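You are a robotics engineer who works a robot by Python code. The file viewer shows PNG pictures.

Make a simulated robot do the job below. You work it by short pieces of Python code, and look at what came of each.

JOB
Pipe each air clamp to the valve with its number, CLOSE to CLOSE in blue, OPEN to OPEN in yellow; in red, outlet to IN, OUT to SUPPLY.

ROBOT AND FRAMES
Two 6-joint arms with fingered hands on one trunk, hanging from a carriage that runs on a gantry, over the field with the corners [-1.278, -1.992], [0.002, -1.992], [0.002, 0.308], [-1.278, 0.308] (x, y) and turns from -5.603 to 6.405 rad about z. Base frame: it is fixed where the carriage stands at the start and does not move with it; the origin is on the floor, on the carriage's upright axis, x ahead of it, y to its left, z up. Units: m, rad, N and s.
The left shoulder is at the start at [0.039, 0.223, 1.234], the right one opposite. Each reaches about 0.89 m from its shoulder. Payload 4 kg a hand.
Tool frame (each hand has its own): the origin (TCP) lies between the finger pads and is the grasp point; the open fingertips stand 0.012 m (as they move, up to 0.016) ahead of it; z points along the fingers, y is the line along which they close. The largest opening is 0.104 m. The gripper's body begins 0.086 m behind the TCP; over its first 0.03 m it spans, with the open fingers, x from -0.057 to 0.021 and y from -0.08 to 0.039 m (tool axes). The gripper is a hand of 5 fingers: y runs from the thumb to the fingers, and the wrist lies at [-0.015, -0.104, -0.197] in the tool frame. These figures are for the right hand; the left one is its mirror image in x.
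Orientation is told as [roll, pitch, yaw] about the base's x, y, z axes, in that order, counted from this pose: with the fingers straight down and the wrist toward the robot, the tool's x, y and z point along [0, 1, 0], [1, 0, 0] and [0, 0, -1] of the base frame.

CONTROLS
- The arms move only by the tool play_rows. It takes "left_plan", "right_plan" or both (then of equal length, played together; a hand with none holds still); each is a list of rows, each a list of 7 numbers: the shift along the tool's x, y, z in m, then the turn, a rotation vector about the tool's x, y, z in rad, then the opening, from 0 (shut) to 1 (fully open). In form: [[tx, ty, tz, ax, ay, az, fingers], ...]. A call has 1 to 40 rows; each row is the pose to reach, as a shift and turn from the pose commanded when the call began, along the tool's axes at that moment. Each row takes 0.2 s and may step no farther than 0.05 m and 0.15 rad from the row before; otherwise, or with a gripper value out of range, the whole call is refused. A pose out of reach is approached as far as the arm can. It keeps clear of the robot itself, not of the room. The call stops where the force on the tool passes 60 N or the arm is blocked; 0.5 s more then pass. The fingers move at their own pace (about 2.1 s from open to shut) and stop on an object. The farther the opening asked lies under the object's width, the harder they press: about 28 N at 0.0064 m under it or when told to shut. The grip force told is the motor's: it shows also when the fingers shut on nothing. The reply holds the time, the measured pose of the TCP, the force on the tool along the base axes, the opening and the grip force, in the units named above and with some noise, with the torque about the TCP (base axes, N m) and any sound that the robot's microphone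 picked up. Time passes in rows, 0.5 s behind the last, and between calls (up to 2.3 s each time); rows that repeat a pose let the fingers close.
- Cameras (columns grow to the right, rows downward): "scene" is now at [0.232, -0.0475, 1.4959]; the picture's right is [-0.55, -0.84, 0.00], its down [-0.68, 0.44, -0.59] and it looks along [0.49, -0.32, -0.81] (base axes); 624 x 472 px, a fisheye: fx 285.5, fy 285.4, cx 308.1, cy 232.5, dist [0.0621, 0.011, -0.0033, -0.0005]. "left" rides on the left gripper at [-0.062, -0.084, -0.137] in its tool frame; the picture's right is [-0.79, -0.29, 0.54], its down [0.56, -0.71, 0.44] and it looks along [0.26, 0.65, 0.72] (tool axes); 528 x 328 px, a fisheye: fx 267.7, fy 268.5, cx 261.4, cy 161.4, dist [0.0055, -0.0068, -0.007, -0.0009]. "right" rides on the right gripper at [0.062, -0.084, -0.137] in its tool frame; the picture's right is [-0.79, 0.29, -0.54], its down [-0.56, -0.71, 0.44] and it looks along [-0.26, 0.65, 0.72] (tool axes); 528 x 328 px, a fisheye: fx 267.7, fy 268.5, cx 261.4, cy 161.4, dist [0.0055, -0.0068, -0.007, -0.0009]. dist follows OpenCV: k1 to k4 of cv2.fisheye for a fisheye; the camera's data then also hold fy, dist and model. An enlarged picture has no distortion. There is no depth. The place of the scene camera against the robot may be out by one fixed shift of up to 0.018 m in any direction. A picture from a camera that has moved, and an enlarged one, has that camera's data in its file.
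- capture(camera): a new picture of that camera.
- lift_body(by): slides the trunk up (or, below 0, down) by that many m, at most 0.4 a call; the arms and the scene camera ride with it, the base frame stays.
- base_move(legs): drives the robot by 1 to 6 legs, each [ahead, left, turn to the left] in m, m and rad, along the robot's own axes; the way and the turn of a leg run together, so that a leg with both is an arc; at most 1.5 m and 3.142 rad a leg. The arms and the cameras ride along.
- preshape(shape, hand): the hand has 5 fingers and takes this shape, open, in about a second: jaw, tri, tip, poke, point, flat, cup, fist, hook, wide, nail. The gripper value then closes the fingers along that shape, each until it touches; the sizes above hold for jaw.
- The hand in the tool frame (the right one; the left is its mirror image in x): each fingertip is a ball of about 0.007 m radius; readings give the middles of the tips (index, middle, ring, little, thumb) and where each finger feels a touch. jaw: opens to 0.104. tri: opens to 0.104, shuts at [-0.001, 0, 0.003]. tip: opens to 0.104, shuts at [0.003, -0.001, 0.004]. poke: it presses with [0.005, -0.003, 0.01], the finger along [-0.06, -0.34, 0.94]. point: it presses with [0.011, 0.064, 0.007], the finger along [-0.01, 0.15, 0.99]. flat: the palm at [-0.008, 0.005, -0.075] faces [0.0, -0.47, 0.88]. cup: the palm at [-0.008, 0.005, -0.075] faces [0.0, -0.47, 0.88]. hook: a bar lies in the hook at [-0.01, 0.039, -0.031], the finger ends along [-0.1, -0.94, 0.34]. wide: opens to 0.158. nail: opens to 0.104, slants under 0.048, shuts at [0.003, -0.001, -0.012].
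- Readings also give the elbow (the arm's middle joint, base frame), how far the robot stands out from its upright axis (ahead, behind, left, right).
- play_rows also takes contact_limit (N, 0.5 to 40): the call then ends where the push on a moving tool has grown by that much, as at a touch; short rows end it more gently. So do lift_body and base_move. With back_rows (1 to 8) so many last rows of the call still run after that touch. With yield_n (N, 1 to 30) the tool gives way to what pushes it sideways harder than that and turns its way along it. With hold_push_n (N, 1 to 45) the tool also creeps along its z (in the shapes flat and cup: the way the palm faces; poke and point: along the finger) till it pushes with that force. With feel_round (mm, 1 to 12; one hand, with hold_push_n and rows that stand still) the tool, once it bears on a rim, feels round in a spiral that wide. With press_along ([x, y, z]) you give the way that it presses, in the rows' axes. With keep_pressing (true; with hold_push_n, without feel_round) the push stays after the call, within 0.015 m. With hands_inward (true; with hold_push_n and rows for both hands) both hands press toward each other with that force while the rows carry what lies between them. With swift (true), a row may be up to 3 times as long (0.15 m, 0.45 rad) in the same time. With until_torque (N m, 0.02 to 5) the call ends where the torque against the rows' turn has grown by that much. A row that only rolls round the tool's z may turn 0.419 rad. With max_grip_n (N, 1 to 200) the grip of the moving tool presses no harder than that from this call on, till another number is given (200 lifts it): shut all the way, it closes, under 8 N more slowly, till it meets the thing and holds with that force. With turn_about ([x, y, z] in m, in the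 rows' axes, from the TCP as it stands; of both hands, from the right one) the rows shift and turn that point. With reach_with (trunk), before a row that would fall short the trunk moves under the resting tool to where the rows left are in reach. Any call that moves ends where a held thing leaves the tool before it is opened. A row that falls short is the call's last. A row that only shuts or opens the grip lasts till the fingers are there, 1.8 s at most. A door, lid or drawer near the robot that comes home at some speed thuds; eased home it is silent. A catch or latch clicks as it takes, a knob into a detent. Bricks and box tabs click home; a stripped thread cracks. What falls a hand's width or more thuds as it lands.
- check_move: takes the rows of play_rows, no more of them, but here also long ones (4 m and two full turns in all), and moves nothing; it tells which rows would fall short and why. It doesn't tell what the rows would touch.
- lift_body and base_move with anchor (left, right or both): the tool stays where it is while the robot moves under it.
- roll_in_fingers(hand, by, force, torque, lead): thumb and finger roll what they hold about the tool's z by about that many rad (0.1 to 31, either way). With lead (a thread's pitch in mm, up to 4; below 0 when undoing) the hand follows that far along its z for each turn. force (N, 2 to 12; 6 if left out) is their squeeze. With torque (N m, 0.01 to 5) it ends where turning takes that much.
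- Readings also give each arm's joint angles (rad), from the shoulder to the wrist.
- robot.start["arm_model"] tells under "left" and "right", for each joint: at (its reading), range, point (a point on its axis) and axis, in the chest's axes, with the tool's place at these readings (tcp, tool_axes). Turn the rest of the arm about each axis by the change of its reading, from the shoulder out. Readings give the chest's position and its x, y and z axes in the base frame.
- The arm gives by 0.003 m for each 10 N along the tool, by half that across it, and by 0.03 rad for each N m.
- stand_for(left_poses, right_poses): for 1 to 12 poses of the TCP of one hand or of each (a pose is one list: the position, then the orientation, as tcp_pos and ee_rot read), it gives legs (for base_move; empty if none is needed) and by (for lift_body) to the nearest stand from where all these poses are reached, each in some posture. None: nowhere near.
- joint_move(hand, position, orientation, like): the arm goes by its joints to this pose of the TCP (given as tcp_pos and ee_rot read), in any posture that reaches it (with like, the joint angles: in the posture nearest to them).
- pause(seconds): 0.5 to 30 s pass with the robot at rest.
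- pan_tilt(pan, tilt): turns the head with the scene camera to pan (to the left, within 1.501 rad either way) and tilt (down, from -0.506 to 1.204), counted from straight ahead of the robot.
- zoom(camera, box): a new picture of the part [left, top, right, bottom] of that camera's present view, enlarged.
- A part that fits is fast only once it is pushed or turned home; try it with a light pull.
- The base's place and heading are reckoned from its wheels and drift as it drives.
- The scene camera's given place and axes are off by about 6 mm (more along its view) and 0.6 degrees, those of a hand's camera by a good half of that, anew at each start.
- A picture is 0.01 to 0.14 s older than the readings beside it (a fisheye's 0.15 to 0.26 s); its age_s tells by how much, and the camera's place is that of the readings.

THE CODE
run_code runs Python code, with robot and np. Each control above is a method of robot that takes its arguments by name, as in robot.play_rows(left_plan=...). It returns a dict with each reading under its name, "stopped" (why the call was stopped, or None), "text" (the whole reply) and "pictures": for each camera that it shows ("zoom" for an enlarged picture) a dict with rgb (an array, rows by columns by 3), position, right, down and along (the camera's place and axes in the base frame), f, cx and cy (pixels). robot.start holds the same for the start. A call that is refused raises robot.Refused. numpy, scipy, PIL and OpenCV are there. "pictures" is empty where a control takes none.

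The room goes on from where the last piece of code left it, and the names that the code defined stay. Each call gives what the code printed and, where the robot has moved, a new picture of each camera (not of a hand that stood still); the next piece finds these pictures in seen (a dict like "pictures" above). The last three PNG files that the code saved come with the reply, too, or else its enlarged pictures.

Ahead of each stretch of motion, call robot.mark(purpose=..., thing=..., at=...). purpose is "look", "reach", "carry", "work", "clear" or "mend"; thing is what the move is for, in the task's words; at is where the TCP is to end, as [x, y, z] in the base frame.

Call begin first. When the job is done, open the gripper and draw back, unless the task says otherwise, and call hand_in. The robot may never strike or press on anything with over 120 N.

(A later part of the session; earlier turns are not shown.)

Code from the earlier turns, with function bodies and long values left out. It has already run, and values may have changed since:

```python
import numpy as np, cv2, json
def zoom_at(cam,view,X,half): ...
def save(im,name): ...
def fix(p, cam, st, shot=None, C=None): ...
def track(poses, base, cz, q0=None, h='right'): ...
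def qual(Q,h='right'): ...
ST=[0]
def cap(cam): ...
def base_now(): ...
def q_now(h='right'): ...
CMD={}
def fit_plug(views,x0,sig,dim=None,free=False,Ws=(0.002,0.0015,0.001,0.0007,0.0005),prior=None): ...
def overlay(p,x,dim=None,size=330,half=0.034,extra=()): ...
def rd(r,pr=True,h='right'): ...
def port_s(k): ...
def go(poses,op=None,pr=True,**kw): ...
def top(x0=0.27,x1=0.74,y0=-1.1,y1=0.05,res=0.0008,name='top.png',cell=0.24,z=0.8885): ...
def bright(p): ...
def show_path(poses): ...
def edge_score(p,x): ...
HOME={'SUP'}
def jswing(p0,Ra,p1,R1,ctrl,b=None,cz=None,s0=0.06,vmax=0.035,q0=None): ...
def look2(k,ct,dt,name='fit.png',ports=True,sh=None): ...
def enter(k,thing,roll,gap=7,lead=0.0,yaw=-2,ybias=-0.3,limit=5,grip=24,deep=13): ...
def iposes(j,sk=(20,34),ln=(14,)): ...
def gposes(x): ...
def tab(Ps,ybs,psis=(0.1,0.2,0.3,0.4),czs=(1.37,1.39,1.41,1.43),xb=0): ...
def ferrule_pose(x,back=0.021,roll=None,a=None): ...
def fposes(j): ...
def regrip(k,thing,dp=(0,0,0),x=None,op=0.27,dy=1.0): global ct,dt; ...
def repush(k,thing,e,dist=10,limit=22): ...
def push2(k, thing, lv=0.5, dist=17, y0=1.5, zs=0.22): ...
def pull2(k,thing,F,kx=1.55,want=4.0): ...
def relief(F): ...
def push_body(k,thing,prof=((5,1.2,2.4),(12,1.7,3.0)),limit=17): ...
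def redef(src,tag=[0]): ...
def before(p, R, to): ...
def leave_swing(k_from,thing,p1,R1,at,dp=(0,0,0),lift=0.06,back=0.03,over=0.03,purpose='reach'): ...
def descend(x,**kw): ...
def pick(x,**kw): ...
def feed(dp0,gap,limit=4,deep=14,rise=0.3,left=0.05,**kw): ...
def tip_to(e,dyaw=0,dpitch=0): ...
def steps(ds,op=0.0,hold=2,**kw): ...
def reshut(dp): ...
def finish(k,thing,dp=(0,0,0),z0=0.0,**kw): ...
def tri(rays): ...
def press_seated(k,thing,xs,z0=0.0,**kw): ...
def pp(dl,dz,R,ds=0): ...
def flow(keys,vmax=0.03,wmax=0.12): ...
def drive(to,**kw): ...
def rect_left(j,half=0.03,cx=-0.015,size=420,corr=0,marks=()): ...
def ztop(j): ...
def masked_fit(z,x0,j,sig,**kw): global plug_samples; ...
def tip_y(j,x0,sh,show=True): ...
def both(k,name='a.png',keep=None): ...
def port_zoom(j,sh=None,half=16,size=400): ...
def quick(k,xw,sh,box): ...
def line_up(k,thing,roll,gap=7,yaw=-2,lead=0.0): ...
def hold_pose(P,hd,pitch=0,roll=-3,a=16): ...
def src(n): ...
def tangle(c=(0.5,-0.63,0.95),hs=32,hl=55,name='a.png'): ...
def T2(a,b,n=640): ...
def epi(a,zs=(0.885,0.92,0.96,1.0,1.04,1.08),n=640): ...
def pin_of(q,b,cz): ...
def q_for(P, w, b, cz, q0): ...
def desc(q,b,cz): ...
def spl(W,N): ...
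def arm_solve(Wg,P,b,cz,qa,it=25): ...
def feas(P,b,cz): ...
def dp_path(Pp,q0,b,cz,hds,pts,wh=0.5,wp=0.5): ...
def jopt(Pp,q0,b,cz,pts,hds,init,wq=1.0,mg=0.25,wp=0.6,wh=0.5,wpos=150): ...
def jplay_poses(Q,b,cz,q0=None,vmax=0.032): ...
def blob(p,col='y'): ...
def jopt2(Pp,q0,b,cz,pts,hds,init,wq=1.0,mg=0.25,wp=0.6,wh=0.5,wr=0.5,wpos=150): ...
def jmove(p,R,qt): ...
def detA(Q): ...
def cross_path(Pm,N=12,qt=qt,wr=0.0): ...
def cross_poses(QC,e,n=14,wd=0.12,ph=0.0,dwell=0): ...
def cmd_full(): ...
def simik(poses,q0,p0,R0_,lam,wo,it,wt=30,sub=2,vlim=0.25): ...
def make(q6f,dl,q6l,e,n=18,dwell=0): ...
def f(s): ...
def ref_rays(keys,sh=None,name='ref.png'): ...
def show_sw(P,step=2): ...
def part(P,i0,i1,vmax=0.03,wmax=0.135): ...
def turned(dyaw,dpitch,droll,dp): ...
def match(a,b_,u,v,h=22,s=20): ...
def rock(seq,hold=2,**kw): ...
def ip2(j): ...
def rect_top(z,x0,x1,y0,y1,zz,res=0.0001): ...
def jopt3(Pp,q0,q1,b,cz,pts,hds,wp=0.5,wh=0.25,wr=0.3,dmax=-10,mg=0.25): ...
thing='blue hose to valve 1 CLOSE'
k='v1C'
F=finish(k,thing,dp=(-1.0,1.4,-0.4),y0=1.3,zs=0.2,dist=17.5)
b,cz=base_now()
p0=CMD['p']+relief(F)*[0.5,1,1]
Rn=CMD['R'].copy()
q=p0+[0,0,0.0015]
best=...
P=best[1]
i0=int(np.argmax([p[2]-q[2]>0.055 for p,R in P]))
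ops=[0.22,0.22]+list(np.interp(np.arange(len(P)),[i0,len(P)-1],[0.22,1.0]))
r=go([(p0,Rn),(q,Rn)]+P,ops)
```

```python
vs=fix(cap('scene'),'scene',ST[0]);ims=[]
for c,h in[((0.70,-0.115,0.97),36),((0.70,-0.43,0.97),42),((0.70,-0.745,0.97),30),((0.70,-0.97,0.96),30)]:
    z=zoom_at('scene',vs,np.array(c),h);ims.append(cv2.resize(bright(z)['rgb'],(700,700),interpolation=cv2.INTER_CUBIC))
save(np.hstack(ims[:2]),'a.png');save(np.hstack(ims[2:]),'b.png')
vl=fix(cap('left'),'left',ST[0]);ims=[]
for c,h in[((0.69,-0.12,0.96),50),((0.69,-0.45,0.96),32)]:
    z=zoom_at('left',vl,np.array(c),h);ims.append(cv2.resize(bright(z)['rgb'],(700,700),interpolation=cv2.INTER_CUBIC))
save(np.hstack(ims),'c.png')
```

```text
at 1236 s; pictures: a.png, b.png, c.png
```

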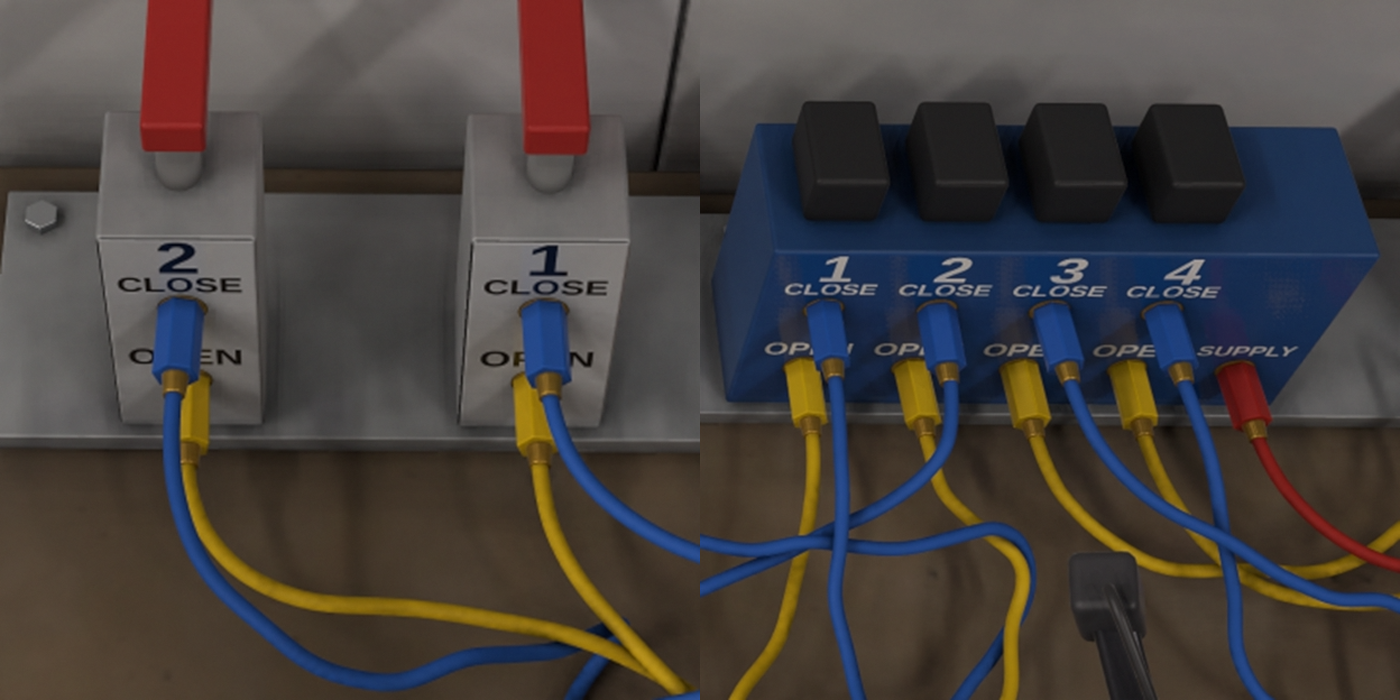

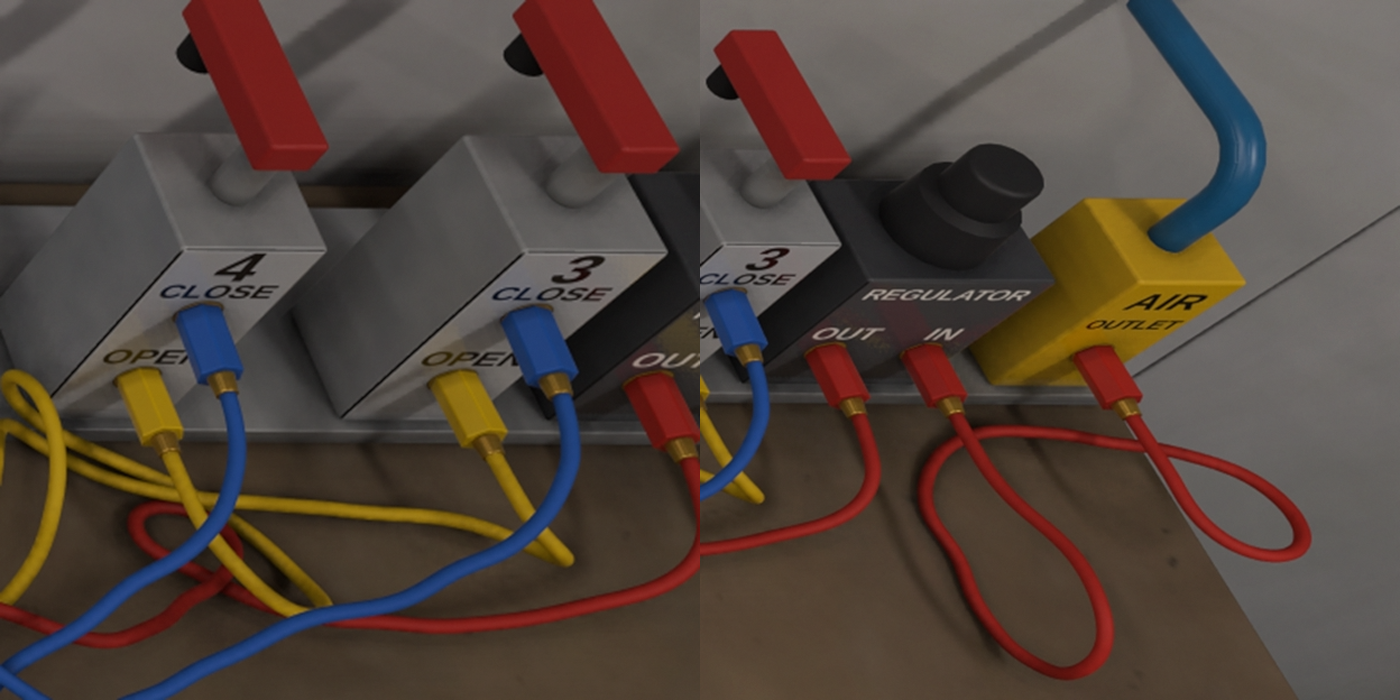

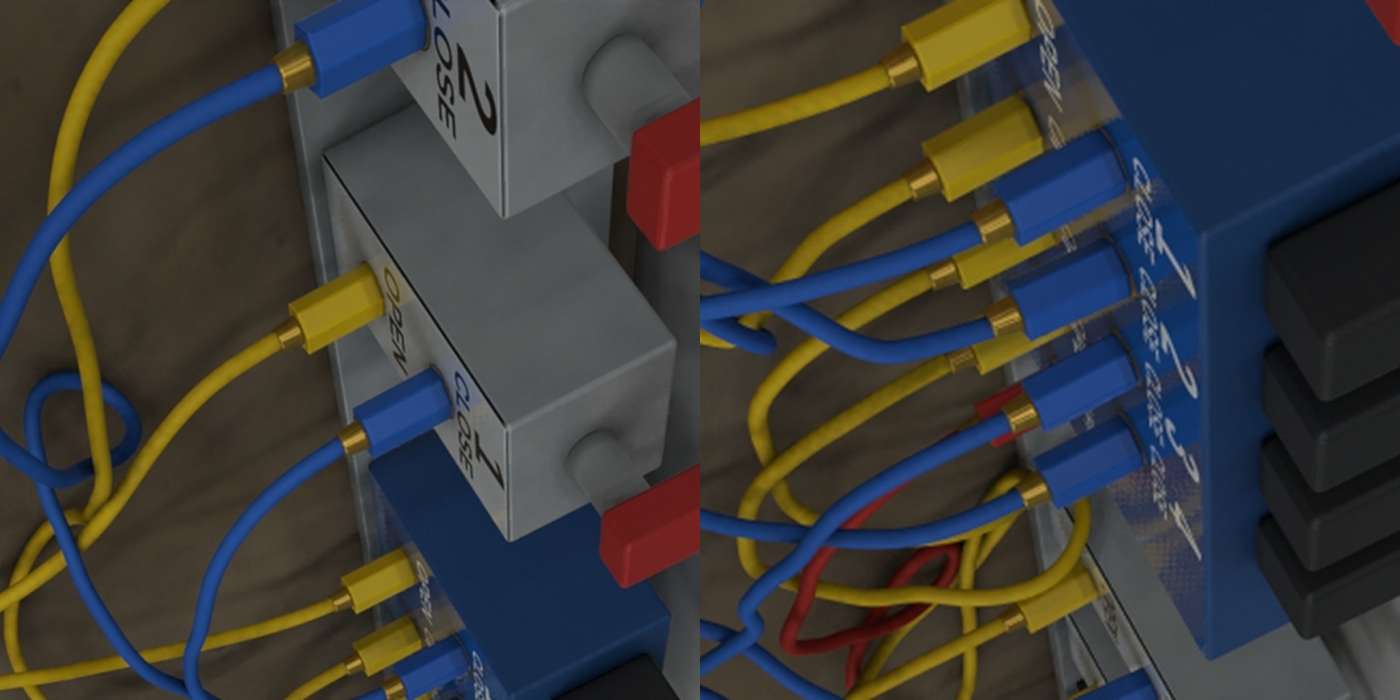

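```python
z=zoom_at('scene',vs,np.array([0.67,-0.68,0.9]),28);save(cv2.resize(np.clip(bright(z)['rgb']*1.2,0,255).astype(np.uint8),(900,900),interpolation=cv2.INTER_CUBIC),'a.png')
ims=[]
for j in['c2C','c2O','c1C','c1O','v1C','v1O','v2C','v2O','v3C','v3O','v4C','v4O','SUP','c4C','c4O','c3C','c3O','OUT','IN','AIR']:
    X,yw=port_s(j);z=fix(zoom_at('scene',vs,X+[-0.015,0,0],12),'scene',ST[0]);c=[]
    for ro in(0,0.35,0.7):
        for g in(0.0,0.006):
            x=fit_plug([z],np.r_[X-[0.0145+g,0,0],yw,0,ro],np.r_[.004,.003,.00003,.03,.001,.5],Ws=(0.003,0.002,0.001))[0];c.append((edge_score(z,x),x))
    s,x=max(c,key=lambda a:a[0]);print(j,'gap mm %.1f score %.2f'%((X[0]-x[0]-0.0145)*1000,s),end=' | ');ims.append(overlay(bright(z),x,size=200,half=0.03))
save(np.vstack([np.hstack(ims[i:i+5]) for i in range(0,20,5)]),'fit.png')
r=rd(robot.pause(seconds=0.5));print(r['right_width'],r['left_width'],r.get('right_touch'),r.get('left_touch'))
```

```text
c2C gap mm -1.3 score 0.78 | c2O gap mm 1.3 score 0.61 | c1C gap mm -0.7 score 0.79 | c1O gap mm -0.8 score 0.65 | v1C gap mm 0.1 score 0.78 | v1O gap mm 0.6 score 0.76 | v2C gap mm 0.7 score 0.71 | v2O gap mm 0.6 score 0.76 | v3C gap mm 0.4 score 0.69 | v3O gap mm 1.0 score 0.68 | v4C gap mm 0.7 score 0.74 | v4O gap mm 1.1 score 0.68 | SUP gap mm 1.8 score 0.73 | c4C gap mm 1.9 score 0.68 | c4O gap mm -0.4 score 0.69 | c3C gap mm 1.0 score 0.70 | c3O gap mm -0.2 score 0.69 | OUT gap mm 0.6 score 0.74 | IN gap mm 0.1 score 0.65 | AIR gap mm 0.3 score 0.68 | t 1236.5 stop None | tcp [ 0.4507 -0.3757  1.0446] F [0.8, -0.4, 0.3] w 0.1037 g 0.0 q [-0.44  0.24  2.23 -0.24 -1.76  2.24] cz 1.5057
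    left_mean force: [0.27, -0.11, -0.17]
    right_mean force: [0.15, -0.33, -0.4]
0.1037 0.1037 None None
at 1236 s; pictures: scene, right, a.png, fit.png
```

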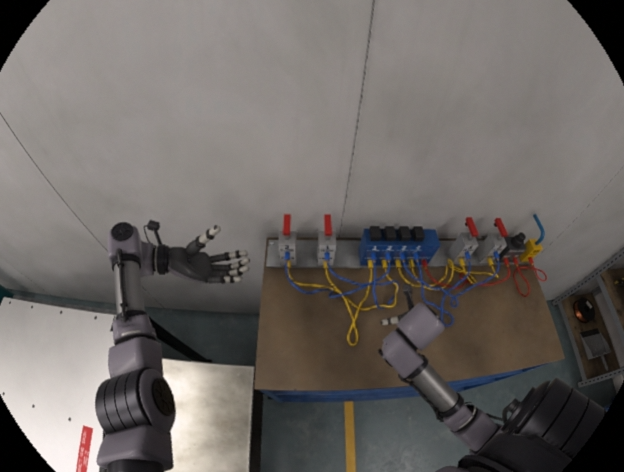

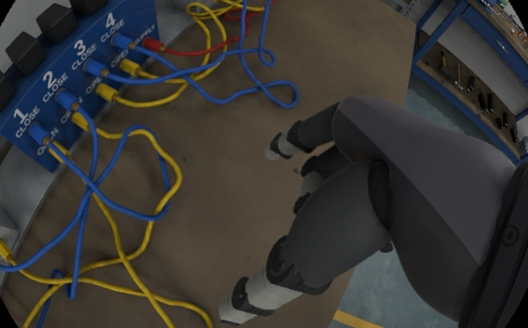

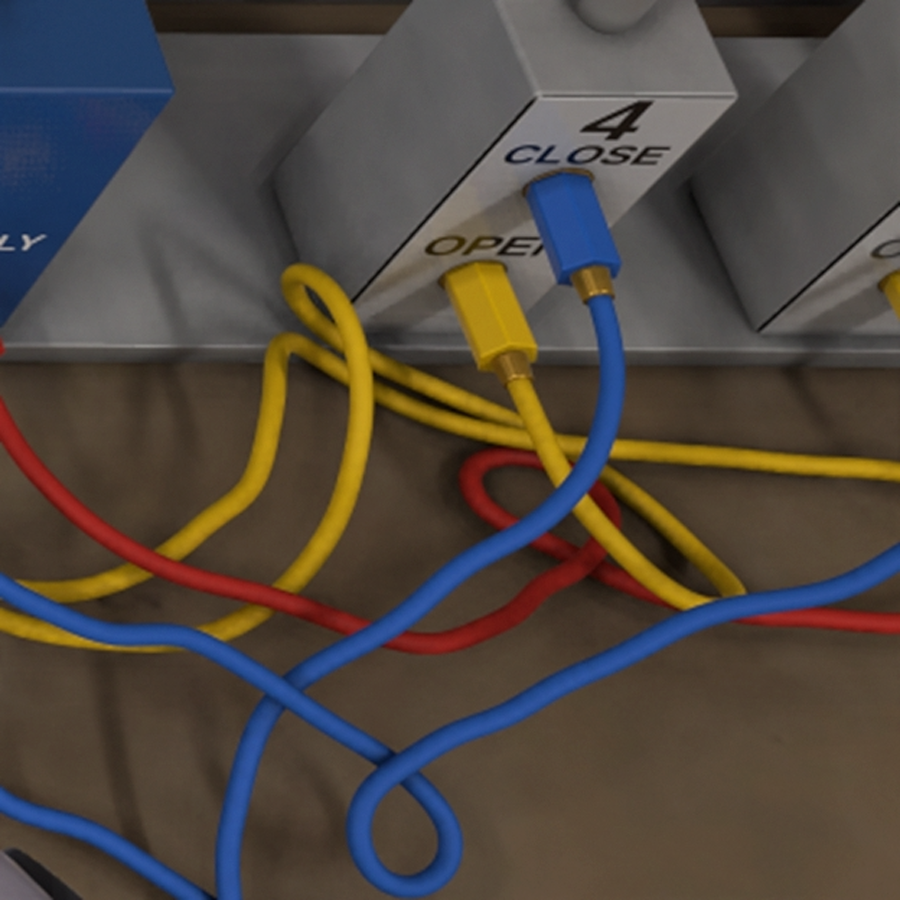

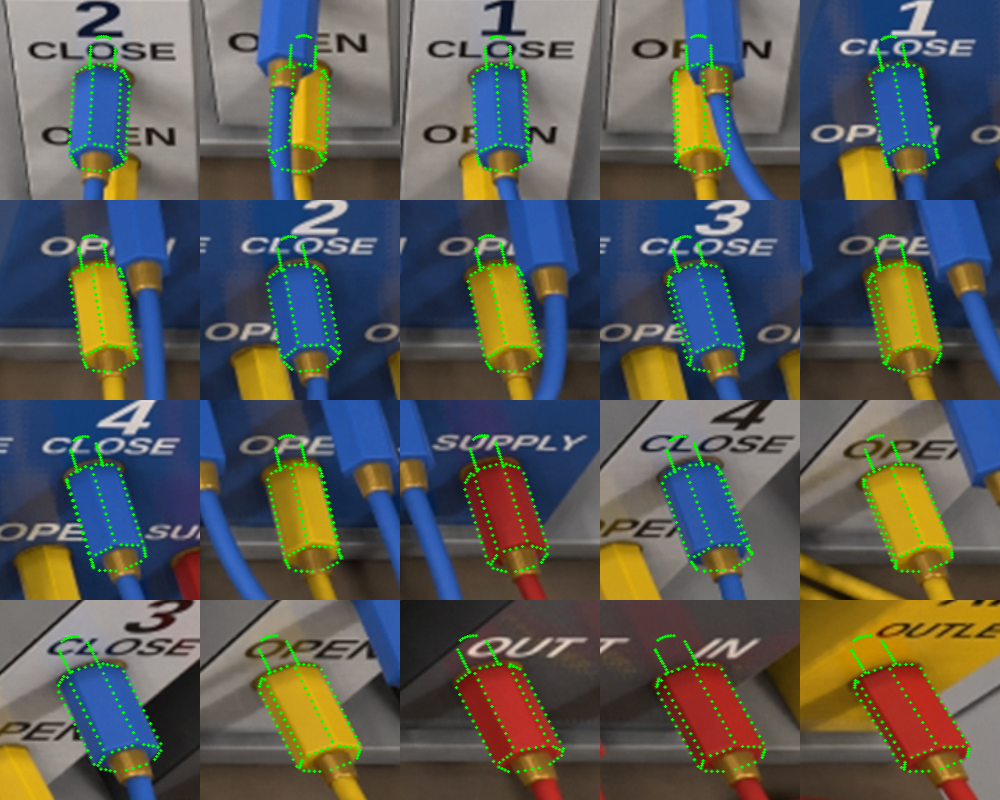

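Request:
hand_in()

```text
Handed in.
```

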